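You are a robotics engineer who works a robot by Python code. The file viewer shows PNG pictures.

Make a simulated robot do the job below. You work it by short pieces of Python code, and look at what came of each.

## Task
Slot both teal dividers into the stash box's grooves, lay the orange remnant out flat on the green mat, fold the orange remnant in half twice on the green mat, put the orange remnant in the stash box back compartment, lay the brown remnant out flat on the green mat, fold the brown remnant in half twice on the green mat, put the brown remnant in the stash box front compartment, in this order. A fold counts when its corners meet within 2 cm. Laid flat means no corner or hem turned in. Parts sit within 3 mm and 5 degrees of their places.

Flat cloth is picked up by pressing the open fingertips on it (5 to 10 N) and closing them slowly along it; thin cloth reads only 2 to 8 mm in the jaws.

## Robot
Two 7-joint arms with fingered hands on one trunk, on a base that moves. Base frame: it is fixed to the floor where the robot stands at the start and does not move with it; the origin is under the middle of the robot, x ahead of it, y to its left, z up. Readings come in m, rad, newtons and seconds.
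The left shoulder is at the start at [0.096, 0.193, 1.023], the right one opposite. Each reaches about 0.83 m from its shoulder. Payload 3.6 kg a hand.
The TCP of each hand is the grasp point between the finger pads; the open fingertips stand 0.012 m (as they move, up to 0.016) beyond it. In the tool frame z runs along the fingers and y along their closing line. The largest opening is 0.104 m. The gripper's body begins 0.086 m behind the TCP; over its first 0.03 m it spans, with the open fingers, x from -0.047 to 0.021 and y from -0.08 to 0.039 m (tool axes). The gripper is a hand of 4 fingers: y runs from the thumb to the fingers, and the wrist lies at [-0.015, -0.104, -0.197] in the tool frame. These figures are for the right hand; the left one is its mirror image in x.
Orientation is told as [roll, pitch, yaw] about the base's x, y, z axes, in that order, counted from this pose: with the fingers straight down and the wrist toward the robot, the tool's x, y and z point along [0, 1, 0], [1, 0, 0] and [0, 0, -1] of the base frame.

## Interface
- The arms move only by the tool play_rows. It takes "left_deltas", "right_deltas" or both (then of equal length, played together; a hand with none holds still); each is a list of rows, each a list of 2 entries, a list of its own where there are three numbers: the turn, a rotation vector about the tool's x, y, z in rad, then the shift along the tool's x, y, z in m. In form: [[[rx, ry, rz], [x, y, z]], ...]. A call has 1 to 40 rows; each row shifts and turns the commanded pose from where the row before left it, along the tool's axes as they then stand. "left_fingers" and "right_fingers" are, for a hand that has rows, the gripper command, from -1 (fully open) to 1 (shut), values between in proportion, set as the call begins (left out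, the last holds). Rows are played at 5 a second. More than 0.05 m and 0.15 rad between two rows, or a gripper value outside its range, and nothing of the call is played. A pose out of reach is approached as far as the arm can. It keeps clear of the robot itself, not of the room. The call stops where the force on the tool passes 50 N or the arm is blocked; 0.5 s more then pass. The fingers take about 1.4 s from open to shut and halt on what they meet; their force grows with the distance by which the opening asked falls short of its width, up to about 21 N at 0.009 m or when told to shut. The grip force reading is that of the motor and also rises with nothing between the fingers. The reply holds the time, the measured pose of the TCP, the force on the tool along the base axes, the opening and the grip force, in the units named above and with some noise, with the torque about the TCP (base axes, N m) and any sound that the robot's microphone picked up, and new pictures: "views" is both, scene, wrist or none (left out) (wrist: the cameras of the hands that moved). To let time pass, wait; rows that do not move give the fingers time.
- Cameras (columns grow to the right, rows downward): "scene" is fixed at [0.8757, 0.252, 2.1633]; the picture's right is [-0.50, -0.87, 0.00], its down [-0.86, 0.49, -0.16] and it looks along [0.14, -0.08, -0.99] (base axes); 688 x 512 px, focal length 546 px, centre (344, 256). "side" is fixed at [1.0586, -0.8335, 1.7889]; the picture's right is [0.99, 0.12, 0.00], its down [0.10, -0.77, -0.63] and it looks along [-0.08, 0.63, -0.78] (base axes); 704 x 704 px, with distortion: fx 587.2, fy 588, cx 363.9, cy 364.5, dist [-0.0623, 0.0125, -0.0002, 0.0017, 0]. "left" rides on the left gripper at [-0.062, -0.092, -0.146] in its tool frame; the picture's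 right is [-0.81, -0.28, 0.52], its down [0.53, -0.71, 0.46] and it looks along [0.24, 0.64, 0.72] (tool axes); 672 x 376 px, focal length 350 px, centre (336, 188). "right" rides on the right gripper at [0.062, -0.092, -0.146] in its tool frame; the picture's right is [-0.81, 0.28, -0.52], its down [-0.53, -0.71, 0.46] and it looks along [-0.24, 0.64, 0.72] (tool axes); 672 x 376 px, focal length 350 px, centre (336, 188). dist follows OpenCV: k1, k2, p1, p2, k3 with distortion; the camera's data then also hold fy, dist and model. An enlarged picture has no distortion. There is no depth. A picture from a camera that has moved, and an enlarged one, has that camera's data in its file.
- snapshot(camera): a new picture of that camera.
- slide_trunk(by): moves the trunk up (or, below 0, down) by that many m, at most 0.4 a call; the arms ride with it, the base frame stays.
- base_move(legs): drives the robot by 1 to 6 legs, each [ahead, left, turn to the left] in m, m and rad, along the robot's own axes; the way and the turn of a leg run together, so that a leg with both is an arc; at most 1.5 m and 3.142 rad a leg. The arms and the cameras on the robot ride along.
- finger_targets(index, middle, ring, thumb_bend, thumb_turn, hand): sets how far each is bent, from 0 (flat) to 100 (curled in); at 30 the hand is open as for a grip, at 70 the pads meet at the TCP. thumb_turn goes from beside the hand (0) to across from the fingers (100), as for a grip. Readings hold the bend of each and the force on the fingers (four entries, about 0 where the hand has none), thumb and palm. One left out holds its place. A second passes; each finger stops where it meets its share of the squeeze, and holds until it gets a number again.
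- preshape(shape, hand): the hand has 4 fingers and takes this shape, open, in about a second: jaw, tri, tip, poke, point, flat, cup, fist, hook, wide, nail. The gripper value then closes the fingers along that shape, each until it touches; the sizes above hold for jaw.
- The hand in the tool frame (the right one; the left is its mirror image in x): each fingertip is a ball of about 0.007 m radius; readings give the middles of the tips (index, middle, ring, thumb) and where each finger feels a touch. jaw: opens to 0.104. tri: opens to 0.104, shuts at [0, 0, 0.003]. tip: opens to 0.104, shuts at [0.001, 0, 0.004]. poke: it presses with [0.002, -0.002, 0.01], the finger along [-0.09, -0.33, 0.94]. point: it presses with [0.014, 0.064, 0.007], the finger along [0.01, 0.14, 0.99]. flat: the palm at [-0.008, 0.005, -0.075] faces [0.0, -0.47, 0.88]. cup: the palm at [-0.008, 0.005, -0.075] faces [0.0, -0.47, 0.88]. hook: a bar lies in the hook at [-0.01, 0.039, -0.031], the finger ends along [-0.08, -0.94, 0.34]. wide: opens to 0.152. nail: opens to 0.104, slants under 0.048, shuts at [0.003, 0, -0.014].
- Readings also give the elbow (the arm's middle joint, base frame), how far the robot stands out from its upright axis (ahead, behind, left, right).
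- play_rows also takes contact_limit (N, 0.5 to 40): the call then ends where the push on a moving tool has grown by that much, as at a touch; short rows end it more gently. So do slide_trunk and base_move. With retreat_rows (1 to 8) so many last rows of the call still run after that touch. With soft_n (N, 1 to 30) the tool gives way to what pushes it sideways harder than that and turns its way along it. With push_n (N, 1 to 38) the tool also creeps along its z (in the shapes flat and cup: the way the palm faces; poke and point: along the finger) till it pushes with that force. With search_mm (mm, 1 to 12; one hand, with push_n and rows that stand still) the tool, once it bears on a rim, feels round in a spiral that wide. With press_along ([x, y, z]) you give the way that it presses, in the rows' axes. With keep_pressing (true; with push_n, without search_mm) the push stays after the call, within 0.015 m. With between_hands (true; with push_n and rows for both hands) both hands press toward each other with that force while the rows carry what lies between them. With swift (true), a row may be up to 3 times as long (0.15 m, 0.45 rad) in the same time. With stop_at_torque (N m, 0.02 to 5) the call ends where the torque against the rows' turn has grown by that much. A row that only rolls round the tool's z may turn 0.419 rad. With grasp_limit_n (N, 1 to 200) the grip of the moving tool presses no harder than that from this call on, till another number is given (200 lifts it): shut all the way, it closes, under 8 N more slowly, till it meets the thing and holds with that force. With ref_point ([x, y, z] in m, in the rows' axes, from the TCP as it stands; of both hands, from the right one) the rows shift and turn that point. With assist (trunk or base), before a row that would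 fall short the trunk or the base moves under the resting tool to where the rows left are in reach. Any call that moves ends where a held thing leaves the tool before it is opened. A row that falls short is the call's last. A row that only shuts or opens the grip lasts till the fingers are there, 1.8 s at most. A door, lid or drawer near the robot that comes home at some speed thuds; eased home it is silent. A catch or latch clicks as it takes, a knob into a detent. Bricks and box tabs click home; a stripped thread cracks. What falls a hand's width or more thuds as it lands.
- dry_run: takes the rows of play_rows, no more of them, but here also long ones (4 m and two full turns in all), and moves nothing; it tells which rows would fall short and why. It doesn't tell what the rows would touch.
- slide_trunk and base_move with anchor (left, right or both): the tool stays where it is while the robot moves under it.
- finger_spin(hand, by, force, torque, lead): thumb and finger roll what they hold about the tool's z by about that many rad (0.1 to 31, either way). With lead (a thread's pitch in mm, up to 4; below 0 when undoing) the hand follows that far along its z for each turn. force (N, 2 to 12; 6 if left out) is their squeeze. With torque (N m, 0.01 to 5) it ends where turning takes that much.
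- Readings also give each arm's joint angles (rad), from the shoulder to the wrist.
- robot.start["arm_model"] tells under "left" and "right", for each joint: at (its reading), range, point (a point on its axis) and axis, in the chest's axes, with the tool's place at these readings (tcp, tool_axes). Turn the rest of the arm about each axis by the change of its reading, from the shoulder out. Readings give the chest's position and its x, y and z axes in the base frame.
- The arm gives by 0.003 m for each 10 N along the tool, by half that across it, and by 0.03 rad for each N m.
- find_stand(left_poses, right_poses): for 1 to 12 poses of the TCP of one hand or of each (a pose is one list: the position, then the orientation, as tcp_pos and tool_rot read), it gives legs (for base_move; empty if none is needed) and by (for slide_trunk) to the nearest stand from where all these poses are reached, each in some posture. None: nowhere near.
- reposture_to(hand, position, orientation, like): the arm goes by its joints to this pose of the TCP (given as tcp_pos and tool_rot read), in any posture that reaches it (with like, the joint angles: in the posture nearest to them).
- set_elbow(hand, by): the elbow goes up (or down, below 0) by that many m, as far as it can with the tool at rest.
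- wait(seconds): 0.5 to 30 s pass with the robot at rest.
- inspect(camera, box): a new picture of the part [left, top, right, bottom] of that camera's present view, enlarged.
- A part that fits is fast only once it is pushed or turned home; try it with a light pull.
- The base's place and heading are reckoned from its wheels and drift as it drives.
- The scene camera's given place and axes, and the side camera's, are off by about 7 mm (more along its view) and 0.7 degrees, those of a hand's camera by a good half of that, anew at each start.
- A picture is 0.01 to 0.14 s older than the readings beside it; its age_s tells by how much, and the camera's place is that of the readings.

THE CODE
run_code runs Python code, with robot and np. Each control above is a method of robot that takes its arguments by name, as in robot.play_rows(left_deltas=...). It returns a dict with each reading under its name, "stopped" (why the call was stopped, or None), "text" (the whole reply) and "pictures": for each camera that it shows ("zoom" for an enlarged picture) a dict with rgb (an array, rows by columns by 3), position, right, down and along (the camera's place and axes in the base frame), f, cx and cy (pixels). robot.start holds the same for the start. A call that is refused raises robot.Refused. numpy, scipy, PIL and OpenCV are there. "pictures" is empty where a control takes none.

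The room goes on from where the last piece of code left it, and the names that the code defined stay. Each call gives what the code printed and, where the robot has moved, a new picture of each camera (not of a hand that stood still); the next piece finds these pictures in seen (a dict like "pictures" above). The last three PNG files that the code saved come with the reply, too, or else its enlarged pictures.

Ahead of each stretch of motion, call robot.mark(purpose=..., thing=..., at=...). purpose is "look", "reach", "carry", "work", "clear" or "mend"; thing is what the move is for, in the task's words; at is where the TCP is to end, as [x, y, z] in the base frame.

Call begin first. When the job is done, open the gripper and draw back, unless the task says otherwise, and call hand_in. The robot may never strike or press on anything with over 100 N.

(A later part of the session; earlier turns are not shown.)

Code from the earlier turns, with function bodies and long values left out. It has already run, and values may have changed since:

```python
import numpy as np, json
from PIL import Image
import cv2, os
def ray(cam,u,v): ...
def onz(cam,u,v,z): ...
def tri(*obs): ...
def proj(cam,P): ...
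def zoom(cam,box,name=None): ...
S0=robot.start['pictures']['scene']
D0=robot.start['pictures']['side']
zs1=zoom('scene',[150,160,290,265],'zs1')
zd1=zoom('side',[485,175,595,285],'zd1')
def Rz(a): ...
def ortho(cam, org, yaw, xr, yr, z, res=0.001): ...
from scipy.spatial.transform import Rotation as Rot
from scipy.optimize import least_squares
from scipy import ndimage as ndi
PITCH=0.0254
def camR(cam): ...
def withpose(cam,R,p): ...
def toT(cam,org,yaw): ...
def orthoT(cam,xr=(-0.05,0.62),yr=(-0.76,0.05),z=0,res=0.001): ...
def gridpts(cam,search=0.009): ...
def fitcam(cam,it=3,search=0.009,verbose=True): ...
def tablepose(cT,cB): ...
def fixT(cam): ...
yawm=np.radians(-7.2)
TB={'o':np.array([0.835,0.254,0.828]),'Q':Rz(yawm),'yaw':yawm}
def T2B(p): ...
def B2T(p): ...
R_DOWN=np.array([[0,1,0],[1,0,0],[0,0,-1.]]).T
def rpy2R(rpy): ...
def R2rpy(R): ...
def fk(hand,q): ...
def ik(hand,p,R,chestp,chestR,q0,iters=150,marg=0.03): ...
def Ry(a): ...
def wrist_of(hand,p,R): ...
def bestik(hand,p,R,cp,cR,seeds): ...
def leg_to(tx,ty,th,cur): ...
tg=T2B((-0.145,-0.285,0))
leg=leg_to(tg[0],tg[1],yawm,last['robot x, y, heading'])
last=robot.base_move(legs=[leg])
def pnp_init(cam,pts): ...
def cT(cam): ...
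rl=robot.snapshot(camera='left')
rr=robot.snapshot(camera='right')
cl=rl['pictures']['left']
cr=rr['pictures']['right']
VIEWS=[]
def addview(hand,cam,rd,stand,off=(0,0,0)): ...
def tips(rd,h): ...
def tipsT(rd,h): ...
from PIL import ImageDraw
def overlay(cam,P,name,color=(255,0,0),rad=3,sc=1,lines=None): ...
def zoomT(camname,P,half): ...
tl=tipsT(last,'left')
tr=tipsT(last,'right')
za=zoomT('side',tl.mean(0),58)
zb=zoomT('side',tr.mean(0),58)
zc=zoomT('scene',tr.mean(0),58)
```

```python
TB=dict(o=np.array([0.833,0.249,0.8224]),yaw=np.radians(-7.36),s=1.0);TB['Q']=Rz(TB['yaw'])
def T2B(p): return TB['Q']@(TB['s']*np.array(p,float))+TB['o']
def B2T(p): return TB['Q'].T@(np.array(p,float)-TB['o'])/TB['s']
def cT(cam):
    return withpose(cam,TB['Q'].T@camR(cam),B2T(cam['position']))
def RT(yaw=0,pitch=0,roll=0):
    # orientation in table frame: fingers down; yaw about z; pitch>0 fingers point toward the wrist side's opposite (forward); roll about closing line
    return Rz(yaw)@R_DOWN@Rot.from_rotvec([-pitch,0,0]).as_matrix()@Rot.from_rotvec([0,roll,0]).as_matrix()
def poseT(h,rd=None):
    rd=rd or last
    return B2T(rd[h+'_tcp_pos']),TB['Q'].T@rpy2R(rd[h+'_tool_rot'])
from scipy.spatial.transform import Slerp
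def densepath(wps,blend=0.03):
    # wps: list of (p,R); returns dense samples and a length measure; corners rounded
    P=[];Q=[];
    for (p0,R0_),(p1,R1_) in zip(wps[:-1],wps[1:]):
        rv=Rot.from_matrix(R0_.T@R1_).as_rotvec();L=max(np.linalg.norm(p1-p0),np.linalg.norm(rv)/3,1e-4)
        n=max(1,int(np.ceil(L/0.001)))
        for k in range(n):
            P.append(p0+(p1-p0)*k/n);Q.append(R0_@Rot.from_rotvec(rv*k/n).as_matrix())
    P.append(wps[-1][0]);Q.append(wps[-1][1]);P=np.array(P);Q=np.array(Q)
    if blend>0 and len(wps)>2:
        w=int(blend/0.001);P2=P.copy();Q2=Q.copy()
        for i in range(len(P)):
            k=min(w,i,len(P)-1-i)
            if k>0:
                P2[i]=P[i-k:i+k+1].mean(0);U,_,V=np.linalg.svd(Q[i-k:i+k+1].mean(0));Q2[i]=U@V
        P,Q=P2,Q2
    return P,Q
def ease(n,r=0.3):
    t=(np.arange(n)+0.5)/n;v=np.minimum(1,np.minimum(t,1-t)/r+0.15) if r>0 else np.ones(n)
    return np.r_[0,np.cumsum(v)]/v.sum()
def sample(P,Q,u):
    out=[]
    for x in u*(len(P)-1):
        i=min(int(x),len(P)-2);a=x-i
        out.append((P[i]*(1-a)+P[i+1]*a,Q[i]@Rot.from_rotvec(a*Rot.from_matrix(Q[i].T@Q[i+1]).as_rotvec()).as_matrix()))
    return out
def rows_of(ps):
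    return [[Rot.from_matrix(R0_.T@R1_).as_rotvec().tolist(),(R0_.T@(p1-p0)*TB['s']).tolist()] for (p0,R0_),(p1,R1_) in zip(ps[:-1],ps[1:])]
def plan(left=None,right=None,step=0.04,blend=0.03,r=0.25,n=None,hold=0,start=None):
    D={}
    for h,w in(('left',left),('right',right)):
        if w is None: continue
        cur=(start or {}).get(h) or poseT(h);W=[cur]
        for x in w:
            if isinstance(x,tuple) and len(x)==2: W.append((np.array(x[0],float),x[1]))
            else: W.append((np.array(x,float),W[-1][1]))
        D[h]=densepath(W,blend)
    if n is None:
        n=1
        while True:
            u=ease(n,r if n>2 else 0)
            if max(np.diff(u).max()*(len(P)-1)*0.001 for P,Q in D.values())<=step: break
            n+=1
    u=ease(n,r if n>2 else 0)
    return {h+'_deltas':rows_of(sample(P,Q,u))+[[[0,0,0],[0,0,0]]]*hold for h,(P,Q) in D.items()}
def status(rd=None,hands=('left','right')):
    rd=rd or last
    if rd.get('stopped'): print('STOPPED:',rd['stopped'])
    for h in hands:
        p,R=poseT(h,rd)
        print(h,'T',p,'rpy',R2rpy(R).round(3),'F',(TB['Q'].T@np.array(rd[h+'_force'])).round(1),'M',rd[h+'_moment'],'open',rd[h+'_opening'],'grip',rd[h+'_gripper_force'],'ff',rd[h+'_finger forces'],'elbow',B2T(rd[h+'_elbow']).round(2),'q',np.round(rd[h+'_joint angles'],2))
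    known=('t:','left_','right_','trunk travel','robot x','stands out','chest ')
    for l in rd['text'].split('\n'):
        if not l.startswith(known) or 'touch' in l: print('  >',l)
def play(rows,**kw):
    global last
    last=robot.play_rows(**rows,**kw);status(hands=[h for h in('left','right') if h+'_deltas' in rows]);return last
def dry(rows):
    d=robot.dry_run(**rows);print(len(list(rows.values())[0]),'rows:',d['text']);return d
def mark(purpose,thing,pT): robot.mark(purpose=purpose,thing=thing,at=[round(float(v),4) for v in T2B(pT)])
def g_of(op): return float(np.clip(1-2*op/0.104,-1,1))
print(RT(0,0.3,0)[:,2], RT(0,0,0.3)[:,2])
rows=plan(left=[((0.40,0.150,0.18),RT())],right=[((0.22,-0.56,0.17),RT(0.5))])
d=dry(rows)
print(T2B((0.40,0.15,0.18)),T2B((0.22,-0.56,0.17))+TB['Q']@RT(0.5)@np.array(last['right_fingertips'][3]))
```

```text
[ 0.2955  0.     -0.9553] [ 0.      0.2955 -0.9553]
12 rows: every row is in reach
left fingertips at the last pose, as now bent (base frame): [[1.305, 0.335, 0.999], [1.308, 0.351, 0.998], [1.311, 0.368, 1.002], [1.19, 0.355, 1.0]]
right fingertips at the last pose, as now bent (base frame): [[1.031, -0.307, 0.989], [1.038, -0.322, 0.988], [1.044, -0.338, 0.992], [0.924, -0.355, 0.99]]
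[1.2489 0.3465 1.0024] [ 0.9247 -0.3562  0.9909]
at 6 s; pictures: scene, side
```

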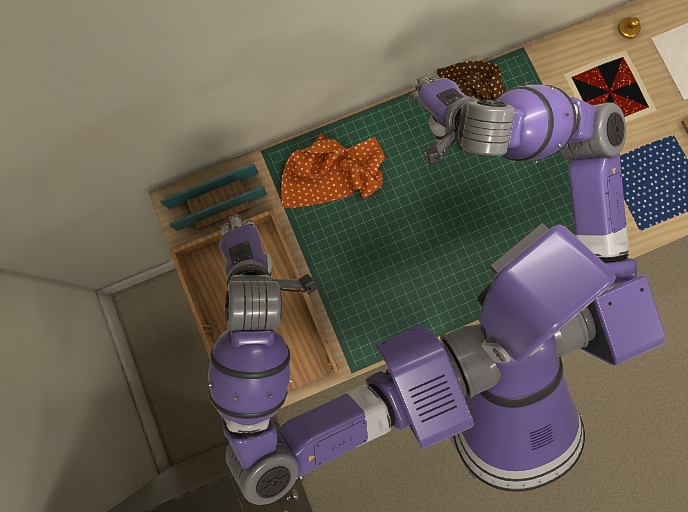

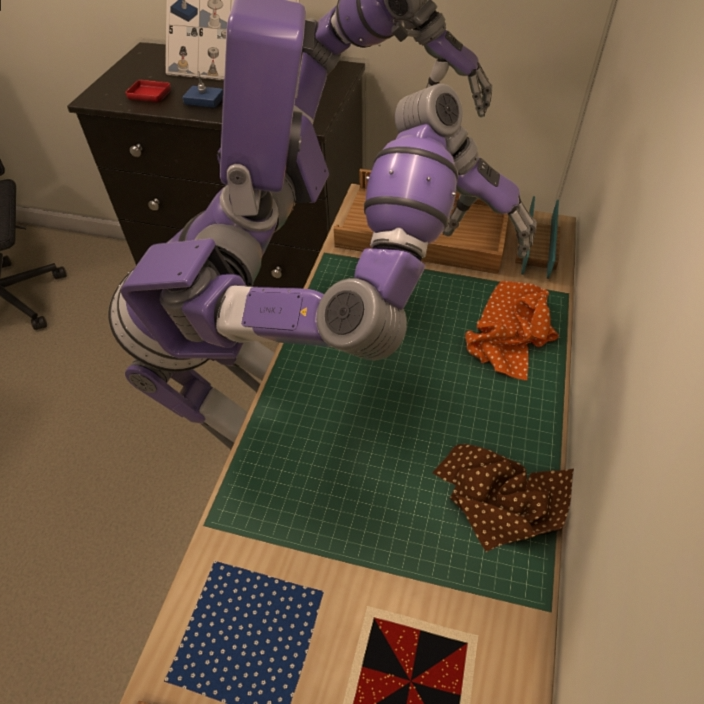

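```python
rows=plan(left=[((0.43,0.158,0.20),RT()),((0.461,0.160,0.115),RT())],right=[((0.22,-0.56,0.17),RT(0.5))])
d=dry(rows)
if 'every row' in d['text']:
    mark('reach','teal divider',(0.461,0.160,0.115))
    play(rows,left_fingers=g_of(0.036))
    cl=robot.snapshot(camera='left')['pictures']['left'];cr=robot.snapshot(camera='right')['pictures']['right']
    print(last['left_fingertips'])
    tl=tipsT(last,'left');tr=tipsT(last,'right')
    za=zoomT('side',tl.mean(0),58);overlay(za,tl,'a')
    zb=zoomT('side',tr.mean(0),58);overlay(zb,tr,'b')
    Image.fromarray(np.concatenate([orthoT(cT(cl),yr=(-0.45,0.35)),orthoT(cT(cr))],1)).save('c.png')
```

```text
12 rows: every row is in reach
left fingertips at the last pose, as now bent (base frame): [[1.367, 0.337, 0.934], [1.37, 0.354, 0.933], [1.373, 0.37, 0.937], [1.252, 0.358, 0.935]]
right fingertips at the last pose, as now bent (base frame): [[1.031, -0.307, 0.989], [1.038, -0.322, 0.988], [1.044, -0.338, 0.992], [0.924, -0.355, 0.99]]
left T [0.4596 0.1615 0.1148] rpy [-0.001  0.003  0.   ] F [-0.1  1.4 -0.9] M [-0.02, 0.02, -0.01] open 0.0364 grip 0.1 ff [0.0, 0.1, 0.1, 0.0, 0.0, 0.0] elbow [0.08 0.17 0.39] q [-0.32  2.12  0.53  1.37  1.92 -0.62  0.13]
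right T [ 0.2188 -0.5582  0.1697] rpy [ 0.001 -0.004  0.495] F [ 0.4 -0.5  0.4] M [0.0, -0.01, 0.04] open 0.1036 grip 0.1 ff [0.1, 0.0, 0.0, 0.0, 0.0, 0.0] elbow [-0.1  -0.79  0.31] q [ 2.    1.77 -1.16  2.44  1.67 -1.1   0.23]
  > left joints allow a turn about the tool's z of: [1.047, -1.92]
  > right joints allow a turn about the tool's z of: [0.175, -3.491]
[[-0.0064, 0.0252, 0.0038], [0.0112, 0.0249, 0.0042], [0.0266, 0.0261, 0.0002], [-0.0003, -0.0257, 0.0028]]
at 9 s; pictures: scene, right, left, side, a.png, b.png, c.png
```

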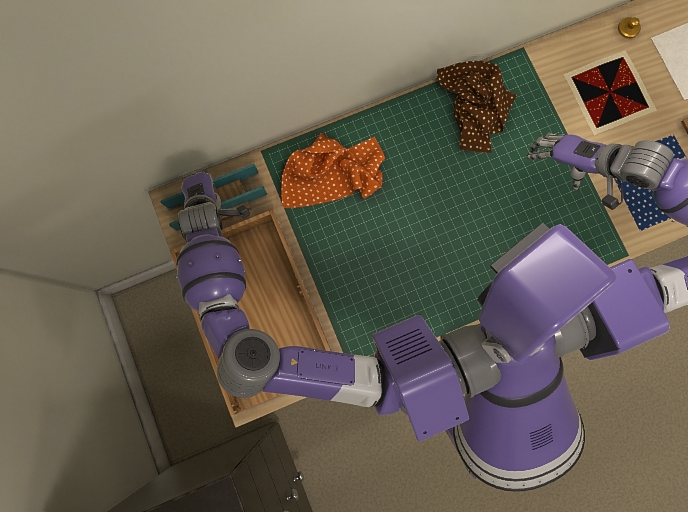

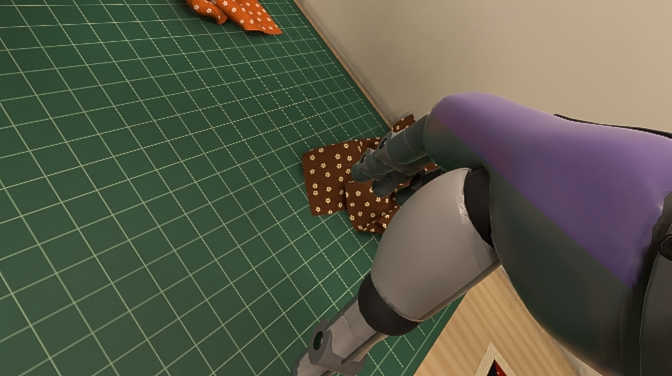

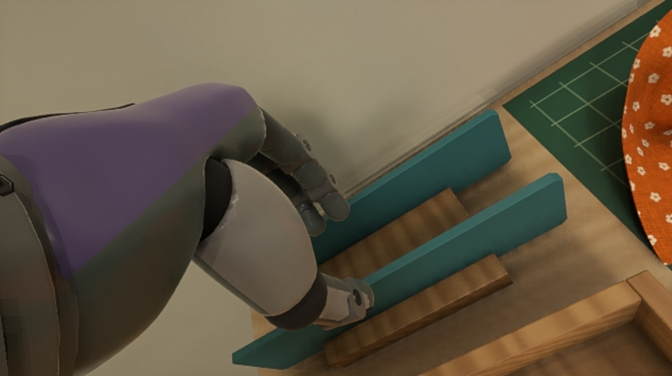

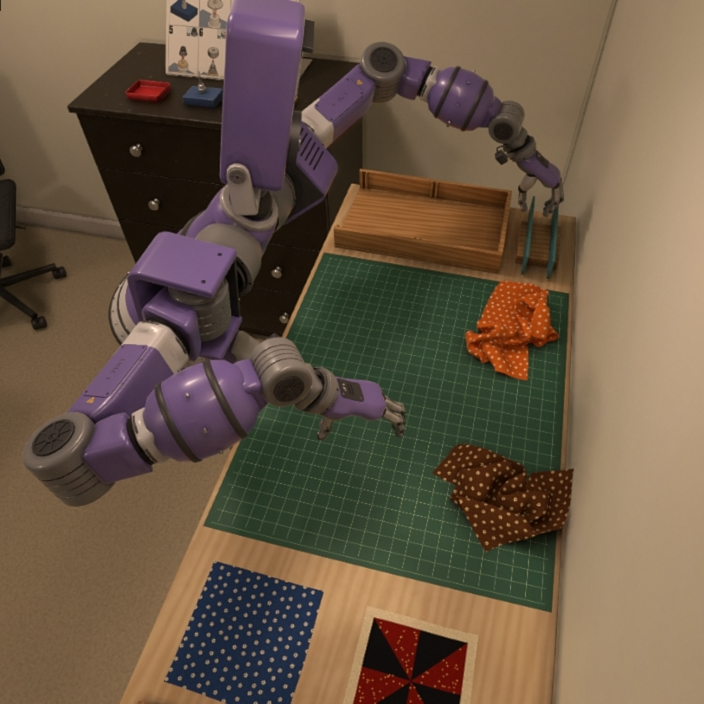

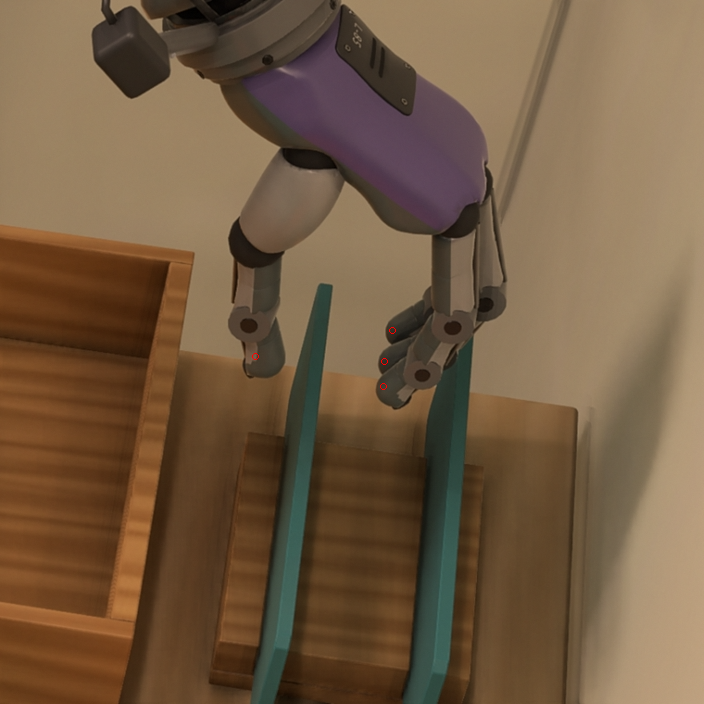

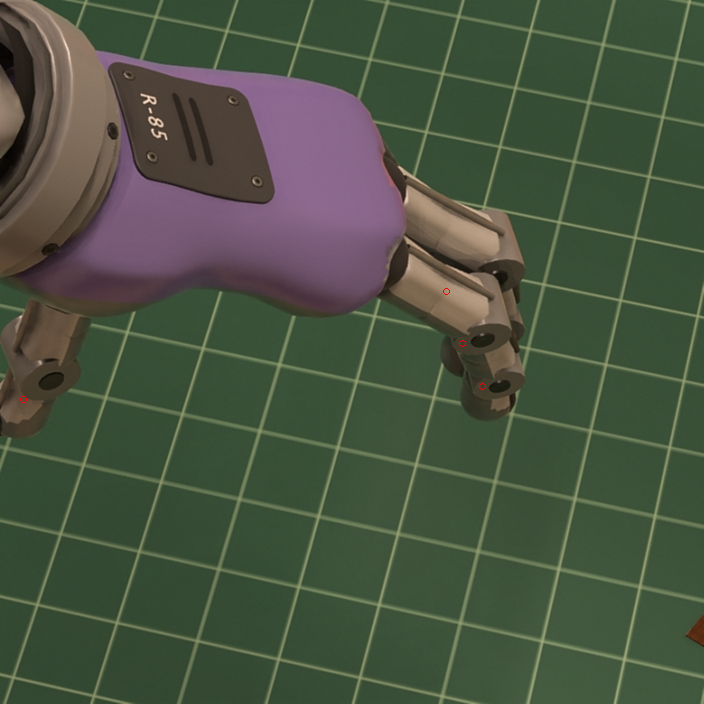

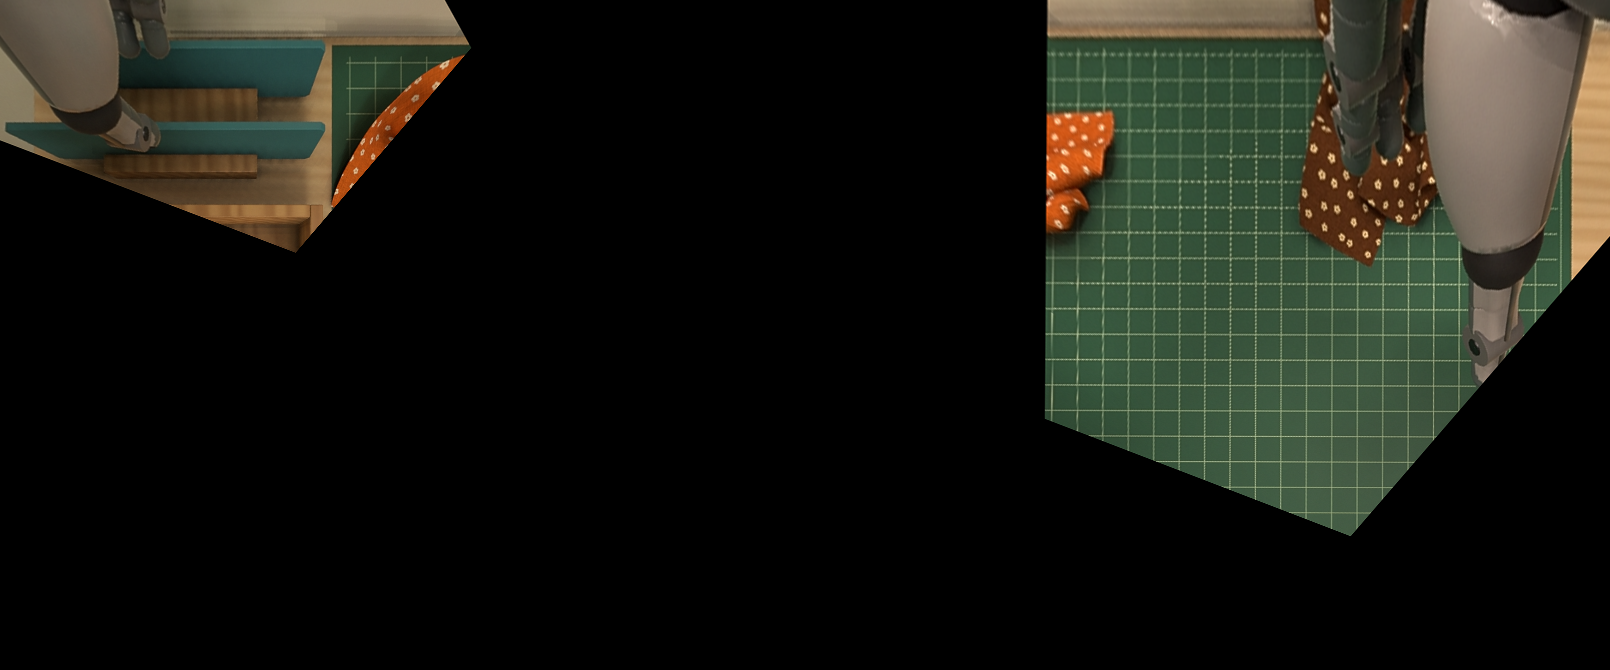

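```python
crT=addview('right',cr,last,1,(-0.004,0,0))
zc=zoomT('scene',tr.mean(0),58);overlay(zc,tr,'a')
zl=robot.inspect(camera='left',box=[440,60,672,260])['pictures']['zoom'];Image.fromarray(zl['rgb']).save('b.png')
zl2=robot.inspect(camera='left',box=[220,150,460,376])['pictures']['zoom']
overlay(zl2,tips(last,'left'),'c')
rd2=last;za2,zb2,zc2=za,zb,zc
```

```text
n 188 rms px 0.03111318099082089
right table [0.8406 0.2498 0.823 ] [ 0.0385  0.     -7.5305]
at 9 s; pictures: a.png, b.png, c.png
```

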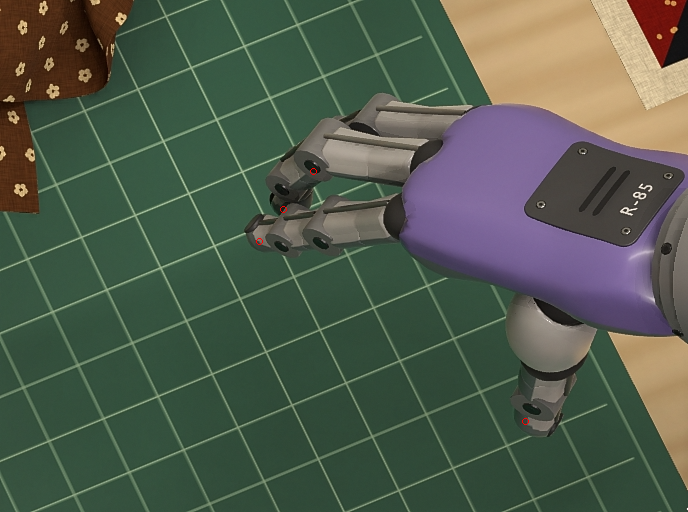

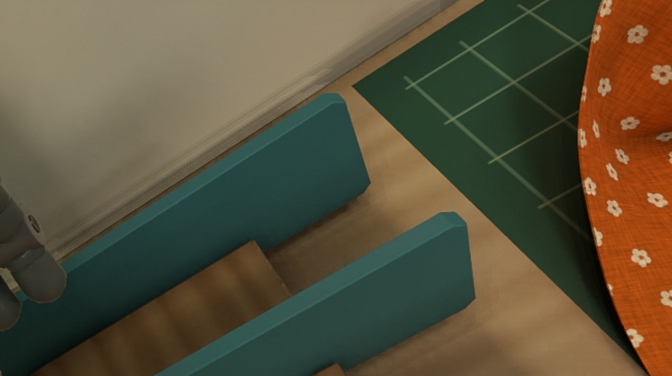

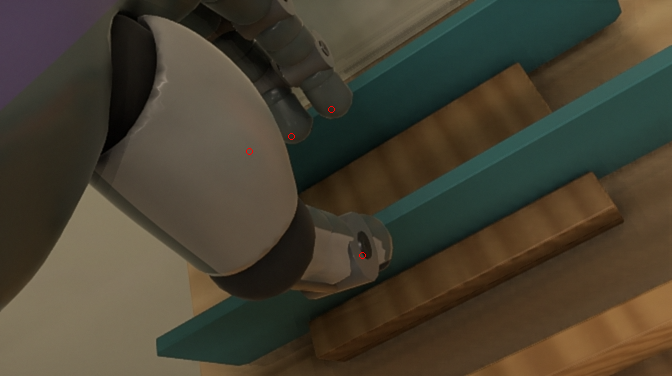

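```python
# observations: (hand, reading, fixed camera in T, tip index, u, v)
TIPOBS=[('left',rd2,za2,0,394,387,1),('left',rd2,za2,3,263,358,1),('left',rd2,za2,1,395,358,1),
        ('right',rd2,zb2,0,487,396,1),('right',rd2,zb2,3,22,412,1),('right',rd2,zc2,0,263,234,1),('right',rd2,zc2,3,535,418,1)]
# hand camera sees own tips: (hand, reading, cam, tip, u, v)
OWN=[('left',rd2,zl2,0,331,99),('left',rd2,zl2,1,291,123)]
# extra hand camera points: (hand,reading,cam,P_T,u,v)
EXTRA=[('left',rd2,zl,(22*PITCH,0,0),412,83,1),('left',rd2,zl,(21*PITCH,0,0),452,119,1),('left',rd2,zl,(20*PITCH,0,0),497,158,1),('left',rd2,zl,(19*PITCH,0,0),547,203,1),
       ('left',rd2,zl,(22*PITCH,-PITCH,0),469,48,1),('left',rd2,zl,(21*PITCH,-PITCH,0),514,80,1),('left',rd2,zl,(20*PITCH,-PITCH,0),564,118,1),('left',rd2,zl,(22*PITCH,-2*PITCH,0),527,13,1)]
def corr(cam,x):  # mounting correction in the camera's own axes
    R=camR(cam);return withpose(cam,R@Rot.from_rotvec(x[:3]).as_matrix(),np.array(cam['position'])+R@x[3:])
def solve(stands):
    def unpack(x):
        he={'left':x[0:6],'right':x[6:12]};z=x[12];s=1+x[13]
        st={k:(np.array([x[14+3*i],x[15+3*i],z]),x[16+3*i]) for i,k in enumerate(stands)}
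        return he,s,st
    def f(x,parts=False):
        he,s,st=unpack(x);out=[]
        t2b=lambda P,k:(np.atleast_2d(P)*s)@Rz(st[k][1]).T+st[k][0]
        for v in VIEWS:
            if v['stand'] not in st: continue
            c=corr(v['cam'],he[v['hand']]);o,a=st[v['stand']]
            Rm=Rz(a)@camR(v['camT']);pm=t2b(v['camT']['position'],v['stand'])[0]
            ctr=t2b(v['G'][:,:3].mean(0),v['stand'])[0]
            dR=Rot.from_matrix(camR(c)@Rm.T)
            out.append(np.r_[dR.as_rotvec()/0.002,(c['position']-pm)/0.001])
        for h,rd,cam,i,u,v,k in TIPOBS:
            if k not in st: continue
            P=Rz(st[k][1]).T@(tips(rd,h)[i]-st[k][0])/s
            d=np.linalg.norm(P-cam['position']);out.append((proj(cam,P)[0]-(u,v))*d/cam['f']/0.0015)
        for h,rd,cam,i,u,v in OWN:
            P=tips(rd,h)[i];d=np.linalg.norm(P-cam['position']);out.append((proj(corr(cam,he[h]),P)[0]-(u,v))*d/cam['f']/0.0015)
        for h,rd,cam,P,u,v,k in EXTRA:
            if k not in st: continue
            P=t2b(P,k)[0];d=np.linalg.norm(P-cam['position']);out.append((proj(corr(cam,he[h]),P)[0]-(u,v))*d/cam['f']/0.0025)
        for h in he: out.append(np.r_[he[h][:3]/0.005,he[h][3:]/0.003])
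        out.append([x[13]/0.005])
        return out if parts else np.concatenate(out)
    x0=np.r_[np.zeros(12),0.823,0,np.concatenate([[TB['o'][0],TB['o'][1],TB['yaw']] for _ in stands])]
    s=least_squares(f,x0,x_scale=0.001)
    for o in f(s.x,True): print(np.round(o,1),end=' ')
    print();return unpack(s.x)
HE,sc,stt=solve([1]);print(HE,sc,stt,np.degrees(stt[1][1]))
```

```text
[-0.7  0.3  0.5 -0.9  0.9  0.1] [ 0.1 -0.1  0.5  0.7  1.4  0.8] [-0.1  0.  -0.5  0.9 -2.1 -0.8] [0.2 2.5] [0.7 2.1] [0.3 3.4] [ -5.6 -13.6] [1.1 3.4] [ 1.6 -2.1] [ 0.7 -3. ] [-0.4  1.4] [-0.3  2.2] [ 0.1 -0.1] [ 0.1 -0.4] [ 0.  -0.3] [ 0.2 -0.4] [ 0.  -0.3] [-0.1  0. ] [-0.1 -0.1] [ 0.3 -0.7] [-0.2 -0.7  1.   0.5  0.4 -0.5] [-0.1  0.  -0.2 -2.4 -0.2 -1.6] [-1.7] 
{'left': array([-0.0011, -0.0035,  0.0049,  0.0016,  0.0012, -0.0016]), 'right': array([-0.0003,  0.0001, -0.0009, -0.0071, -0.0005, -0.0047])} 0.9914512049599528 {1: (array([0.8322, 0.252 , 0.8261]), np.float64(-0.12995729505309642))} -7.446004523478797
at 9 s; pictures: none, as the robot has not moved
```

```python
TIPOBS[3]=('right',rd2,zb2,2,487,396,1)
HE,sc,stt=solve([1]);print(HE,sc,stt,np.degrees(stt[1][1]))
def setTB(k):
    TB['o']=stt[k][0];TB['yaw']=stt[k][1];TB['Q']=Rz(TB['yaw']);TB['s']=sc
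setTB(1);status()
```

```text
[ 0.   0.1  0.4 -0.2  1.7 -0.1] [ 0.1 -0.1  0.3 -0.6  0.1  0.3] [-0.1 -0.  -0.7  1.1 -0.1 -0. ] [-0.3  0.5] [0.4 0. ] [-0.1  1.4] [-0.4 -0.3] [ 0.1 -0.9] [ 1.2 -0.2] [-0.1 -0.9] [-0.3  0.6] [-0.3  1.4] [0.  0.2] [-0.1 -0.1] [-0.2 -0.1] [-0.  -0.2] [-0.1  0.1] [-0.4  0.3] [-0.4  0.2] [ 0.1 -0.4] [-0.7 -1.3  0.6  0.7  0.6  0.1] [ 0.4 -0.3 -0.8 -1.9  0.6 -0.6] [-0.4] 
{'left': array([-0.0035, -0.0064,  0.0028,  0.002 ,  0.0019,  0.0002]), 'right': array([ 0.0018, -0.0017, -0.0038, -0.0057,  0.0017, -0.0019])} 0.9980911071338645 {1: (array([0.8311, 0.2509, 0.8209]), np.float64(-0.12571472387620305))} -7.202923100758956
left T [0.4631 0.1589 0.1165] rpy [-0.001  0.003 -0.002] F [-0.1  1.4 -0.9] M [-0.02, 0.02, -0.01] open 0.0364 grip 0.1 ff [0.0, 0.1, 0.1, 0.0, 0.0, 0.0] elbow [0.08 0.17 0.39] q [-0.32  2.12  0.53  1.37  1.92 -0.62  0.13]
right T [ 0.2198 -0.5615  0.1715] rpy [ 0.001 -0.004  0.493] F [ 0.4 -0.5  0.4] M [0.0, -0.01, 0.04] open 0.1036 grip 0.1 ff [0.1, 0.0, 0.0, 0.0, 0.0, 0.0] elbow [-0.1  -0.79  0.31] q [ 2.    1.77 -1.16  2.44  1.67 -1.1   0.23]
  > left joints allow a turn about the tool's z of: [1.047, -1.92]
  > right joints allow a turn about the tool's z of: [0.175, -3.491]
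at 9 s; pictures: none, as the robot has not moved
```

```python
tgt=(0.4633,0.160,0.054)
mark('reach','teal divider',tgt)
play(plan(left=[(tgt,RT())],step=0.018),left_fingers=g_of(0.022),contact_limit=6)
```

```text
left T [0.4643 0.1598 0.0547] rpy [-0.001  0.005 -0.002] F [ 0.2 -0.2  0.3] M [0.02, -0.02, -0.03] open 0.0199 grip 0.0 ff [0.0, 0.1, 0.0, 0.0, 0.1, 0.1] elbow [0.1  0.17 0.37] q [-0.48  2.13  0.54  1.35  1.91 -0.48  0.14]
  > left joints allow a turn about the tool's z of: [1.047, 0.0]
at 12 s; pictures: scene, left, side
```

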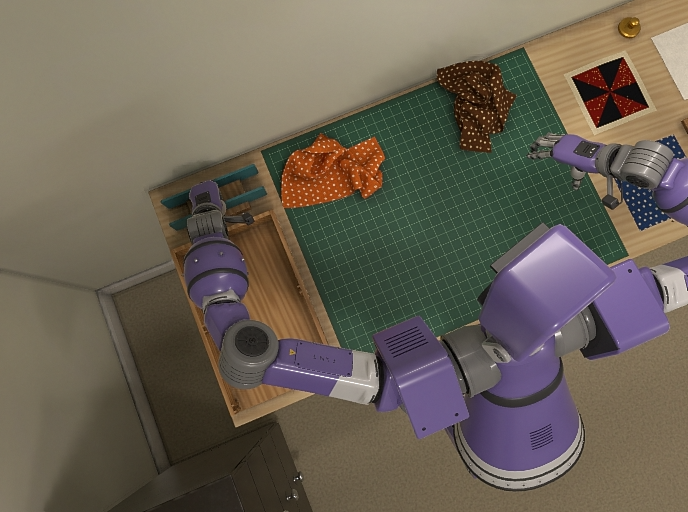

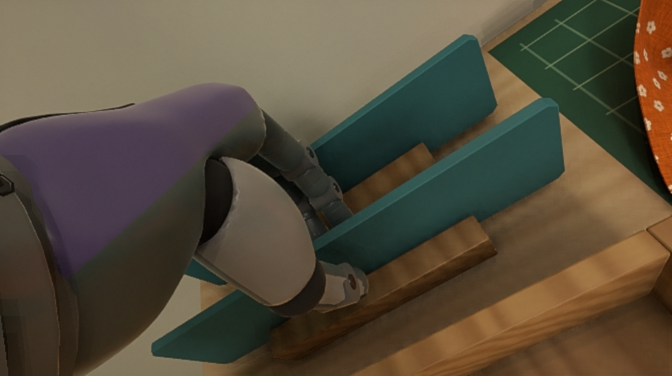

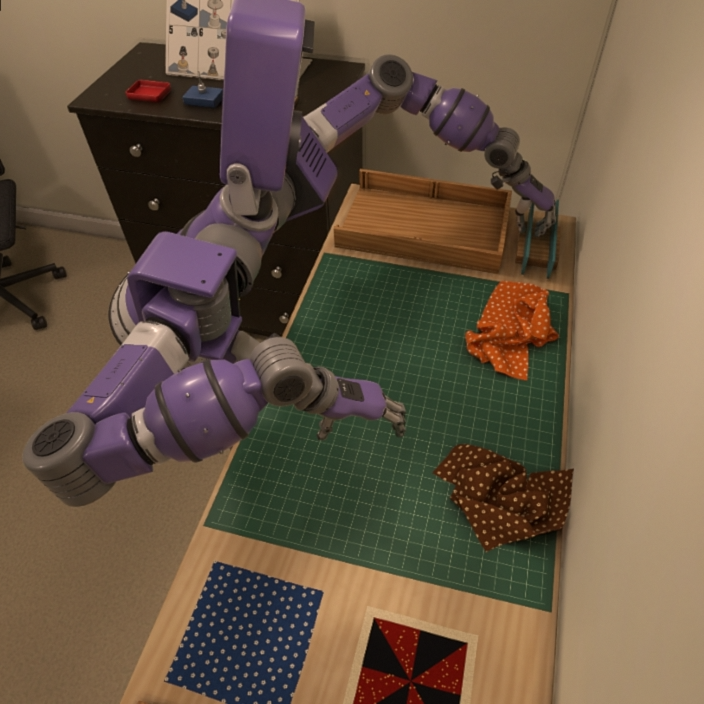

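```python
Z=[[0,0,0],[0,0,0]]
play({'left_deltas':[Z]},left_fingers=1)
print(last['left_fingertips'],last['left_bend'])
tl=tipsT(last,'left');za=zoomT('side',(0.463,0.16,0.06),58);overlay(za,tl,'a')
```

```text
left T [0.4639 0.16   0.0547] rpy [-0.003 -0.005  0.002] F [-0.2  0.1 -0.4] M [-0.02, 0.01, -0.05] open 0.0 grip 21.1 ff [12.3, 4.8, 4.4, 0.1, 21.8, 0.1] elbow [0.09 0.17 0.37] q [-0.47  2.13  0.52  1.36  1.9  -0.46  0.16]
  > left_touch: [[-0.0078, 0.0032, 0.0036], [0.0109, 0.0031, 0.0037], [0.0278, 0.0019, 0.0], [-0.0003, -0.0033, 0.0028]]
  > left joints allow a turn about the tool's z of: [1.047, 0.0]
[[-0.0081, 0.0081, 0.0038], [0.0115, 0.0083, 0.0033], [0.0281, 0.0065, 0.0009], [0.0, -0.0069, 0.0034]] [69.0, 70.0, 70.0, 70.0, 100.0]
at 13 s; pictures: scene, left, side, a.png
```

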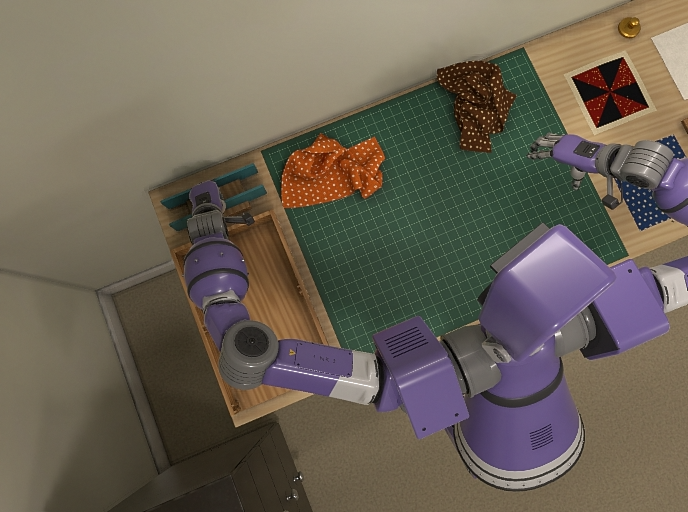

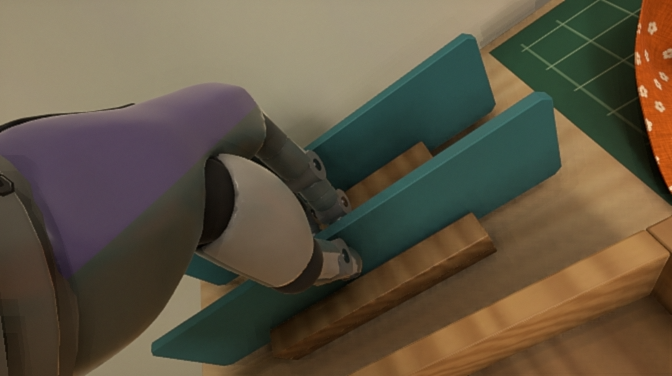

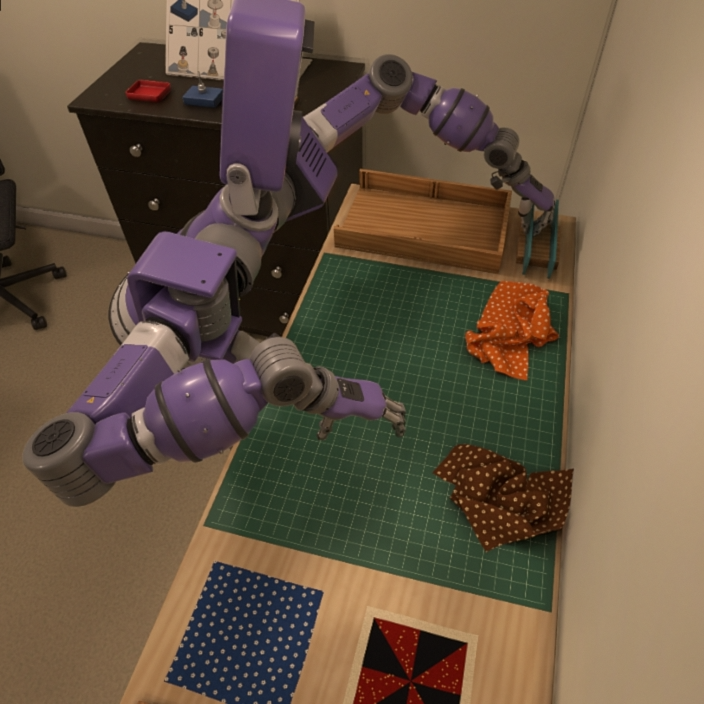

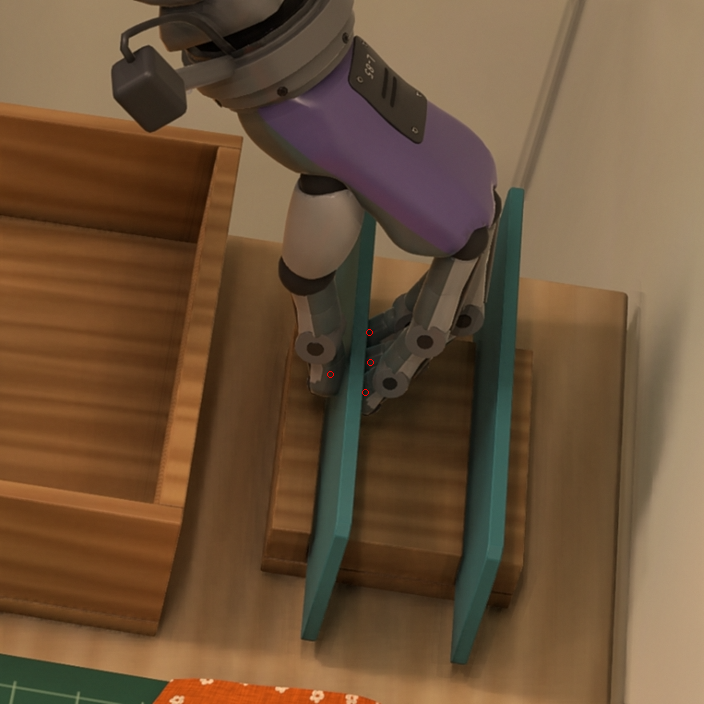

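```python
p0,R0h=poseT('left')
tgt=(0.2037,0.1715,0.118)
rows=plan(left=[((p0[0],p0[1],0.14),RT()),((0.215,0.1715,0.14),RT()),(tgt,RT())],step=0.025,blend=0.025)
d=dry(rows)
if 'every row' in d['text']:
    mark('carry','teal divider',tgt)
    play(rows)
    za=zoomT('side',(0.2037,0.17,0.08),58);Image.fromarray(za['rgb']).save('a.png')
    zb=zoomT('scene',(0.2037,0.06,0.08),58);Image.fromarray(zb['rgb']).save('b.png')
    zc=zoomT('scene',(0.2037,0.28,0.08),58);Image.fromarray(zc['rgb']).save('c.png')
```

```text
18 rows: every row is in reach
left fingertips at the last pose, as now bent (base frame): [[1.062, 0.386, 0.935], [1.064, 0.405, 0.936], [1.065, 0.422, 0.938], [1.048, 0.396, 0.936]]
left T [0.2047 0.1711 0.1181] rpy [ 0.004  0.003 -0.002] F [ 0.3  0.1 -0.9] M [-0.03, -0.01, -0.02] open 0.0 grip 21.0 ff [14.3, 5.5, 2.6, 0.1, 22.4, 0.1] elbow [-0.12  0.17  0.12] q [ 0.2   0.89  0.99  2.21  1.22 -1.68  0.03]
  > left_touch: [[-0.0069, 0.0042, 0.0041], [0.01, 0.0034, 0.0049], [0.0267, 0.0023, 0.001], [0.0012, -0.0017, 0.0038]]
  > left joints allow a turn about the tool's z of: [3.316, -1.396]
at 17 s; pictures: scene, left, side, a.png, b.png, c.png
```

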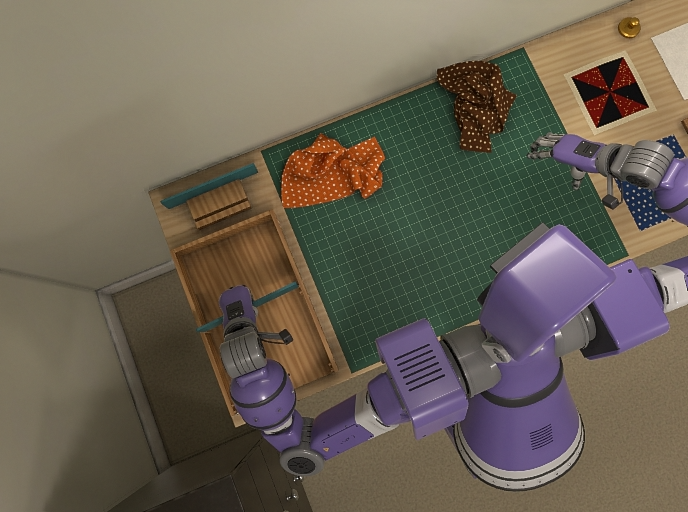

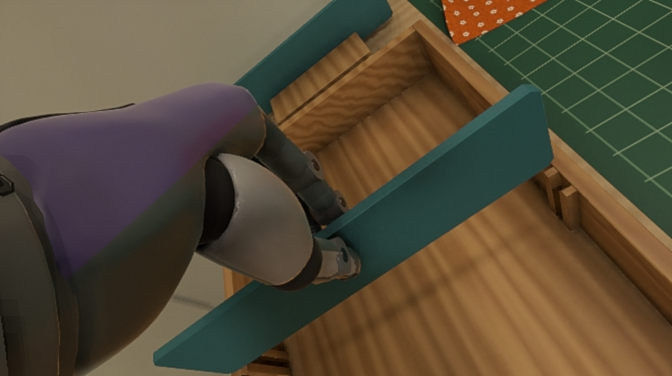

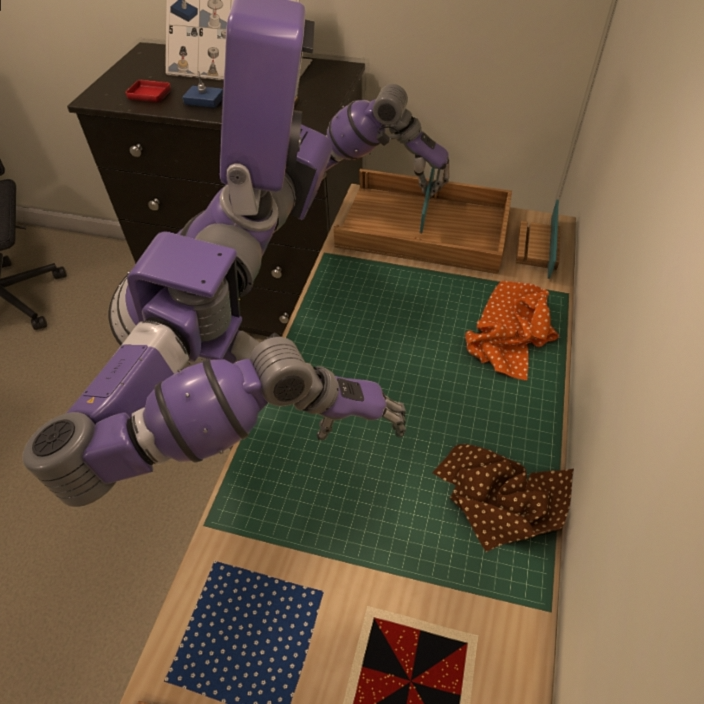

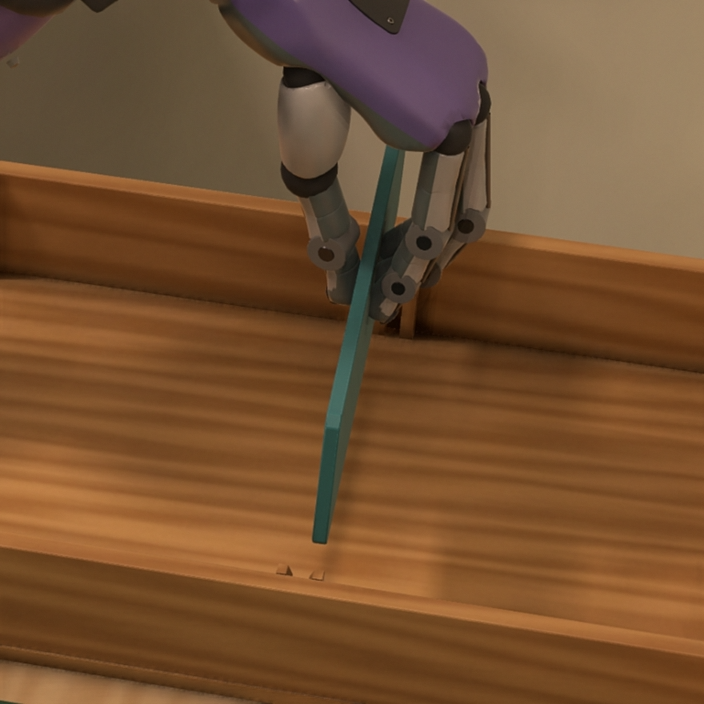

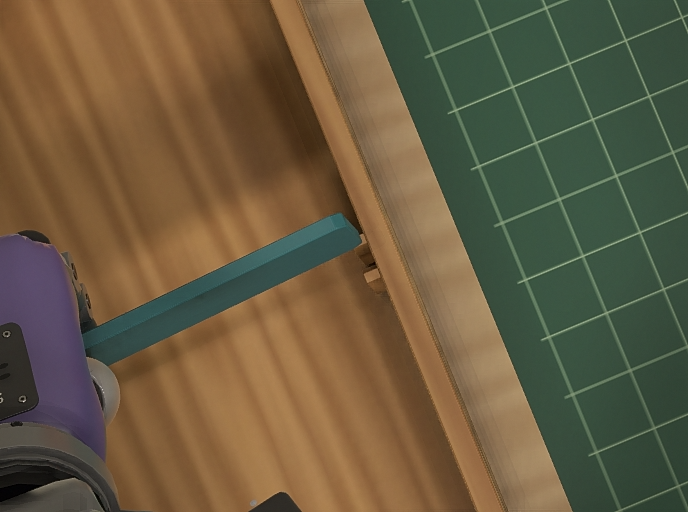

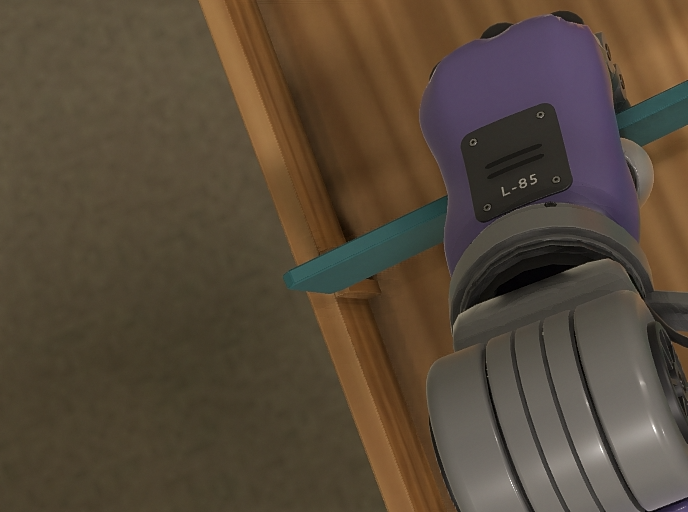

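```python
from scipy.spatial import ConvexHull
def tealmask(rgb):
    a=ndi.gaussian_filter(rgb.astype(np.float32),(0.7,0.7,0));r,g,b=a[...,0],a[...,1],a[...,2]
    return (b>r*1.25+2)&(g>r*1.3)&(b>0.8*g)
def divverts(x,dims):
    L,H,t,c=dims;V=[]
    for sx in(-1,1):
        for sy in(-1,1):
            for sz in(-1,1):
                V.append((sx*t/2,sy*(L/2-c),sz*H/2));V.append((sx*t/2,sy*L/2,sz*(H/2-c)))
    return np.array(V)@Rot.from_euler('xyz',x[3:6]).as_matrix().T+x[:3]
def hulldist(cam,V,U):
    h=ConvexHull(proj(cam,V));return (U@h.equations[:,:2].T+h.equations[:,2]).max(1)
def tealedge(cam,V,gate):
    m=tealmask(cam['rgb']);m=ndi.binary_opening(m,iterations=1)
    cs_,_=cv2.findContours(m.astype(np.uint8),cv2.RETR_LIST,cv2.CHAIN_APPROX_NONE)
    if not cs_: return np.zeros((0,2))
    U=np.concatenate([c[:,0] for c in cs_]).astype(float)+0.5
    H,W=m.shape;U=U[(U[:,0]>3)&(U[:,0]<W-3)&(U[:,1]>3)&(U[:,1]<H-3)]
    ppm=cam['f']/np.linalg.norm(V.mean(0)-cam['position'])
    return U[np.abs(hulldist(cam,V,U))<gate*ppm]
def fitdiv(cams,x0,dims,fitdims=False,gates=(0.012,0.005,0.002,0.0015)):
    x=np.array(x0,float);dims=np.array(dims,float)
    for gate in gates:
        V=divverts(x,dims);Us=[tealedge(c,V,gate) for c in cams]
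        def f(p):
            V=divverts(p[:6],p[6:] if fitdims else dims);o=[]
            for c,U in zip(cams,Us):
                if len(U)==0: continue
                ppm=c['f']/np.linalg.norm(V.mean(0)-c['position']);o.append((hulldist(c,V,U)+0.5)/ppm*1000)
            return np.concatenate(o)
        s=least_squares(f,np.r_[x,dims] if fitdims else x,loss='cauchy',f_scale=gate*1000/4,x_scale=0.001)
        x=s.x[:6]
        if fitdims:dims=s.x[6:]
    print('div',x[:3],np.degrees(x[3:]).round(2),'dims',dims,'med mm',np.median(np.abs(s.fun)).round(2),[len(U) for U in Us])
    return x,dims
def showdiv(cams,x,dims,name):
    ims=[]
    for c in cams:
        V=divverts(x,dims);h=ConvexHull(proj(c,V));ims.append(overlay(c,[],None,lines=[V[np.r_[h.vertices,h.vertices[0]]]]))
    W=sum(i.width for i in ims);H=max(i.height for i in ims);o=Image.new('RGB',(W,H));xx=0
    for i in ims:o.paste(i,(xx,0));xx+=i.width
    o.save(name+'.png')
def handT(h,cam=None):
    cam=cam or robot.snapshot(camera=h)['pictures'][h];return cT(corr(cam,HE[h]))
x2,DIM=fitdiv([fixT(zs1),fixT(zd1)],[0.5225,0.162,0.040,0,0,0],[0.238,0.06,0.006,0.003],True,gates=(0.005,0.002,0.0015))
showdiv([fixT(zs1),fixT(zd1)],x2,DIM,'a')
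cl=robot.snapshot(camera='left')['pictures']['left'];clT=handT('left',cl)
print(len(gridpts(clT)))
x1,_=fitdiv([za,zb,zc],[0.205,0.173,0.103,0,0,0.05],DIM)
x1b,_=fitdiv([za,zb,zc,clT],x1,DIM)
showdiv([za,zb],x1b,DIM,'b');showdiv([zc,clT],x1b,DIM,'c')
```

```text
div [0.5228 0.1627 0.0389] [0.08 1.01 0.08] dims [0.239  0.0616 0.0035 0.0043] med mm 0.12 [718, 475]
19
div [0.2032 0.171  0.1168] [5.37 1.96 4.08] dims [0.239  0.0616 0.0035 0.0043] med mm 0.17 [532, 526, 382]
div [0.2051 0.1741 0.1014] [-1.84  1.77  2.79] dims [0.239  0.0616 0.0035 0.0043] med mm 0.3 [388, 541, 410, 588]
at 17 s; pictures: a.png, b.png, c.png
```

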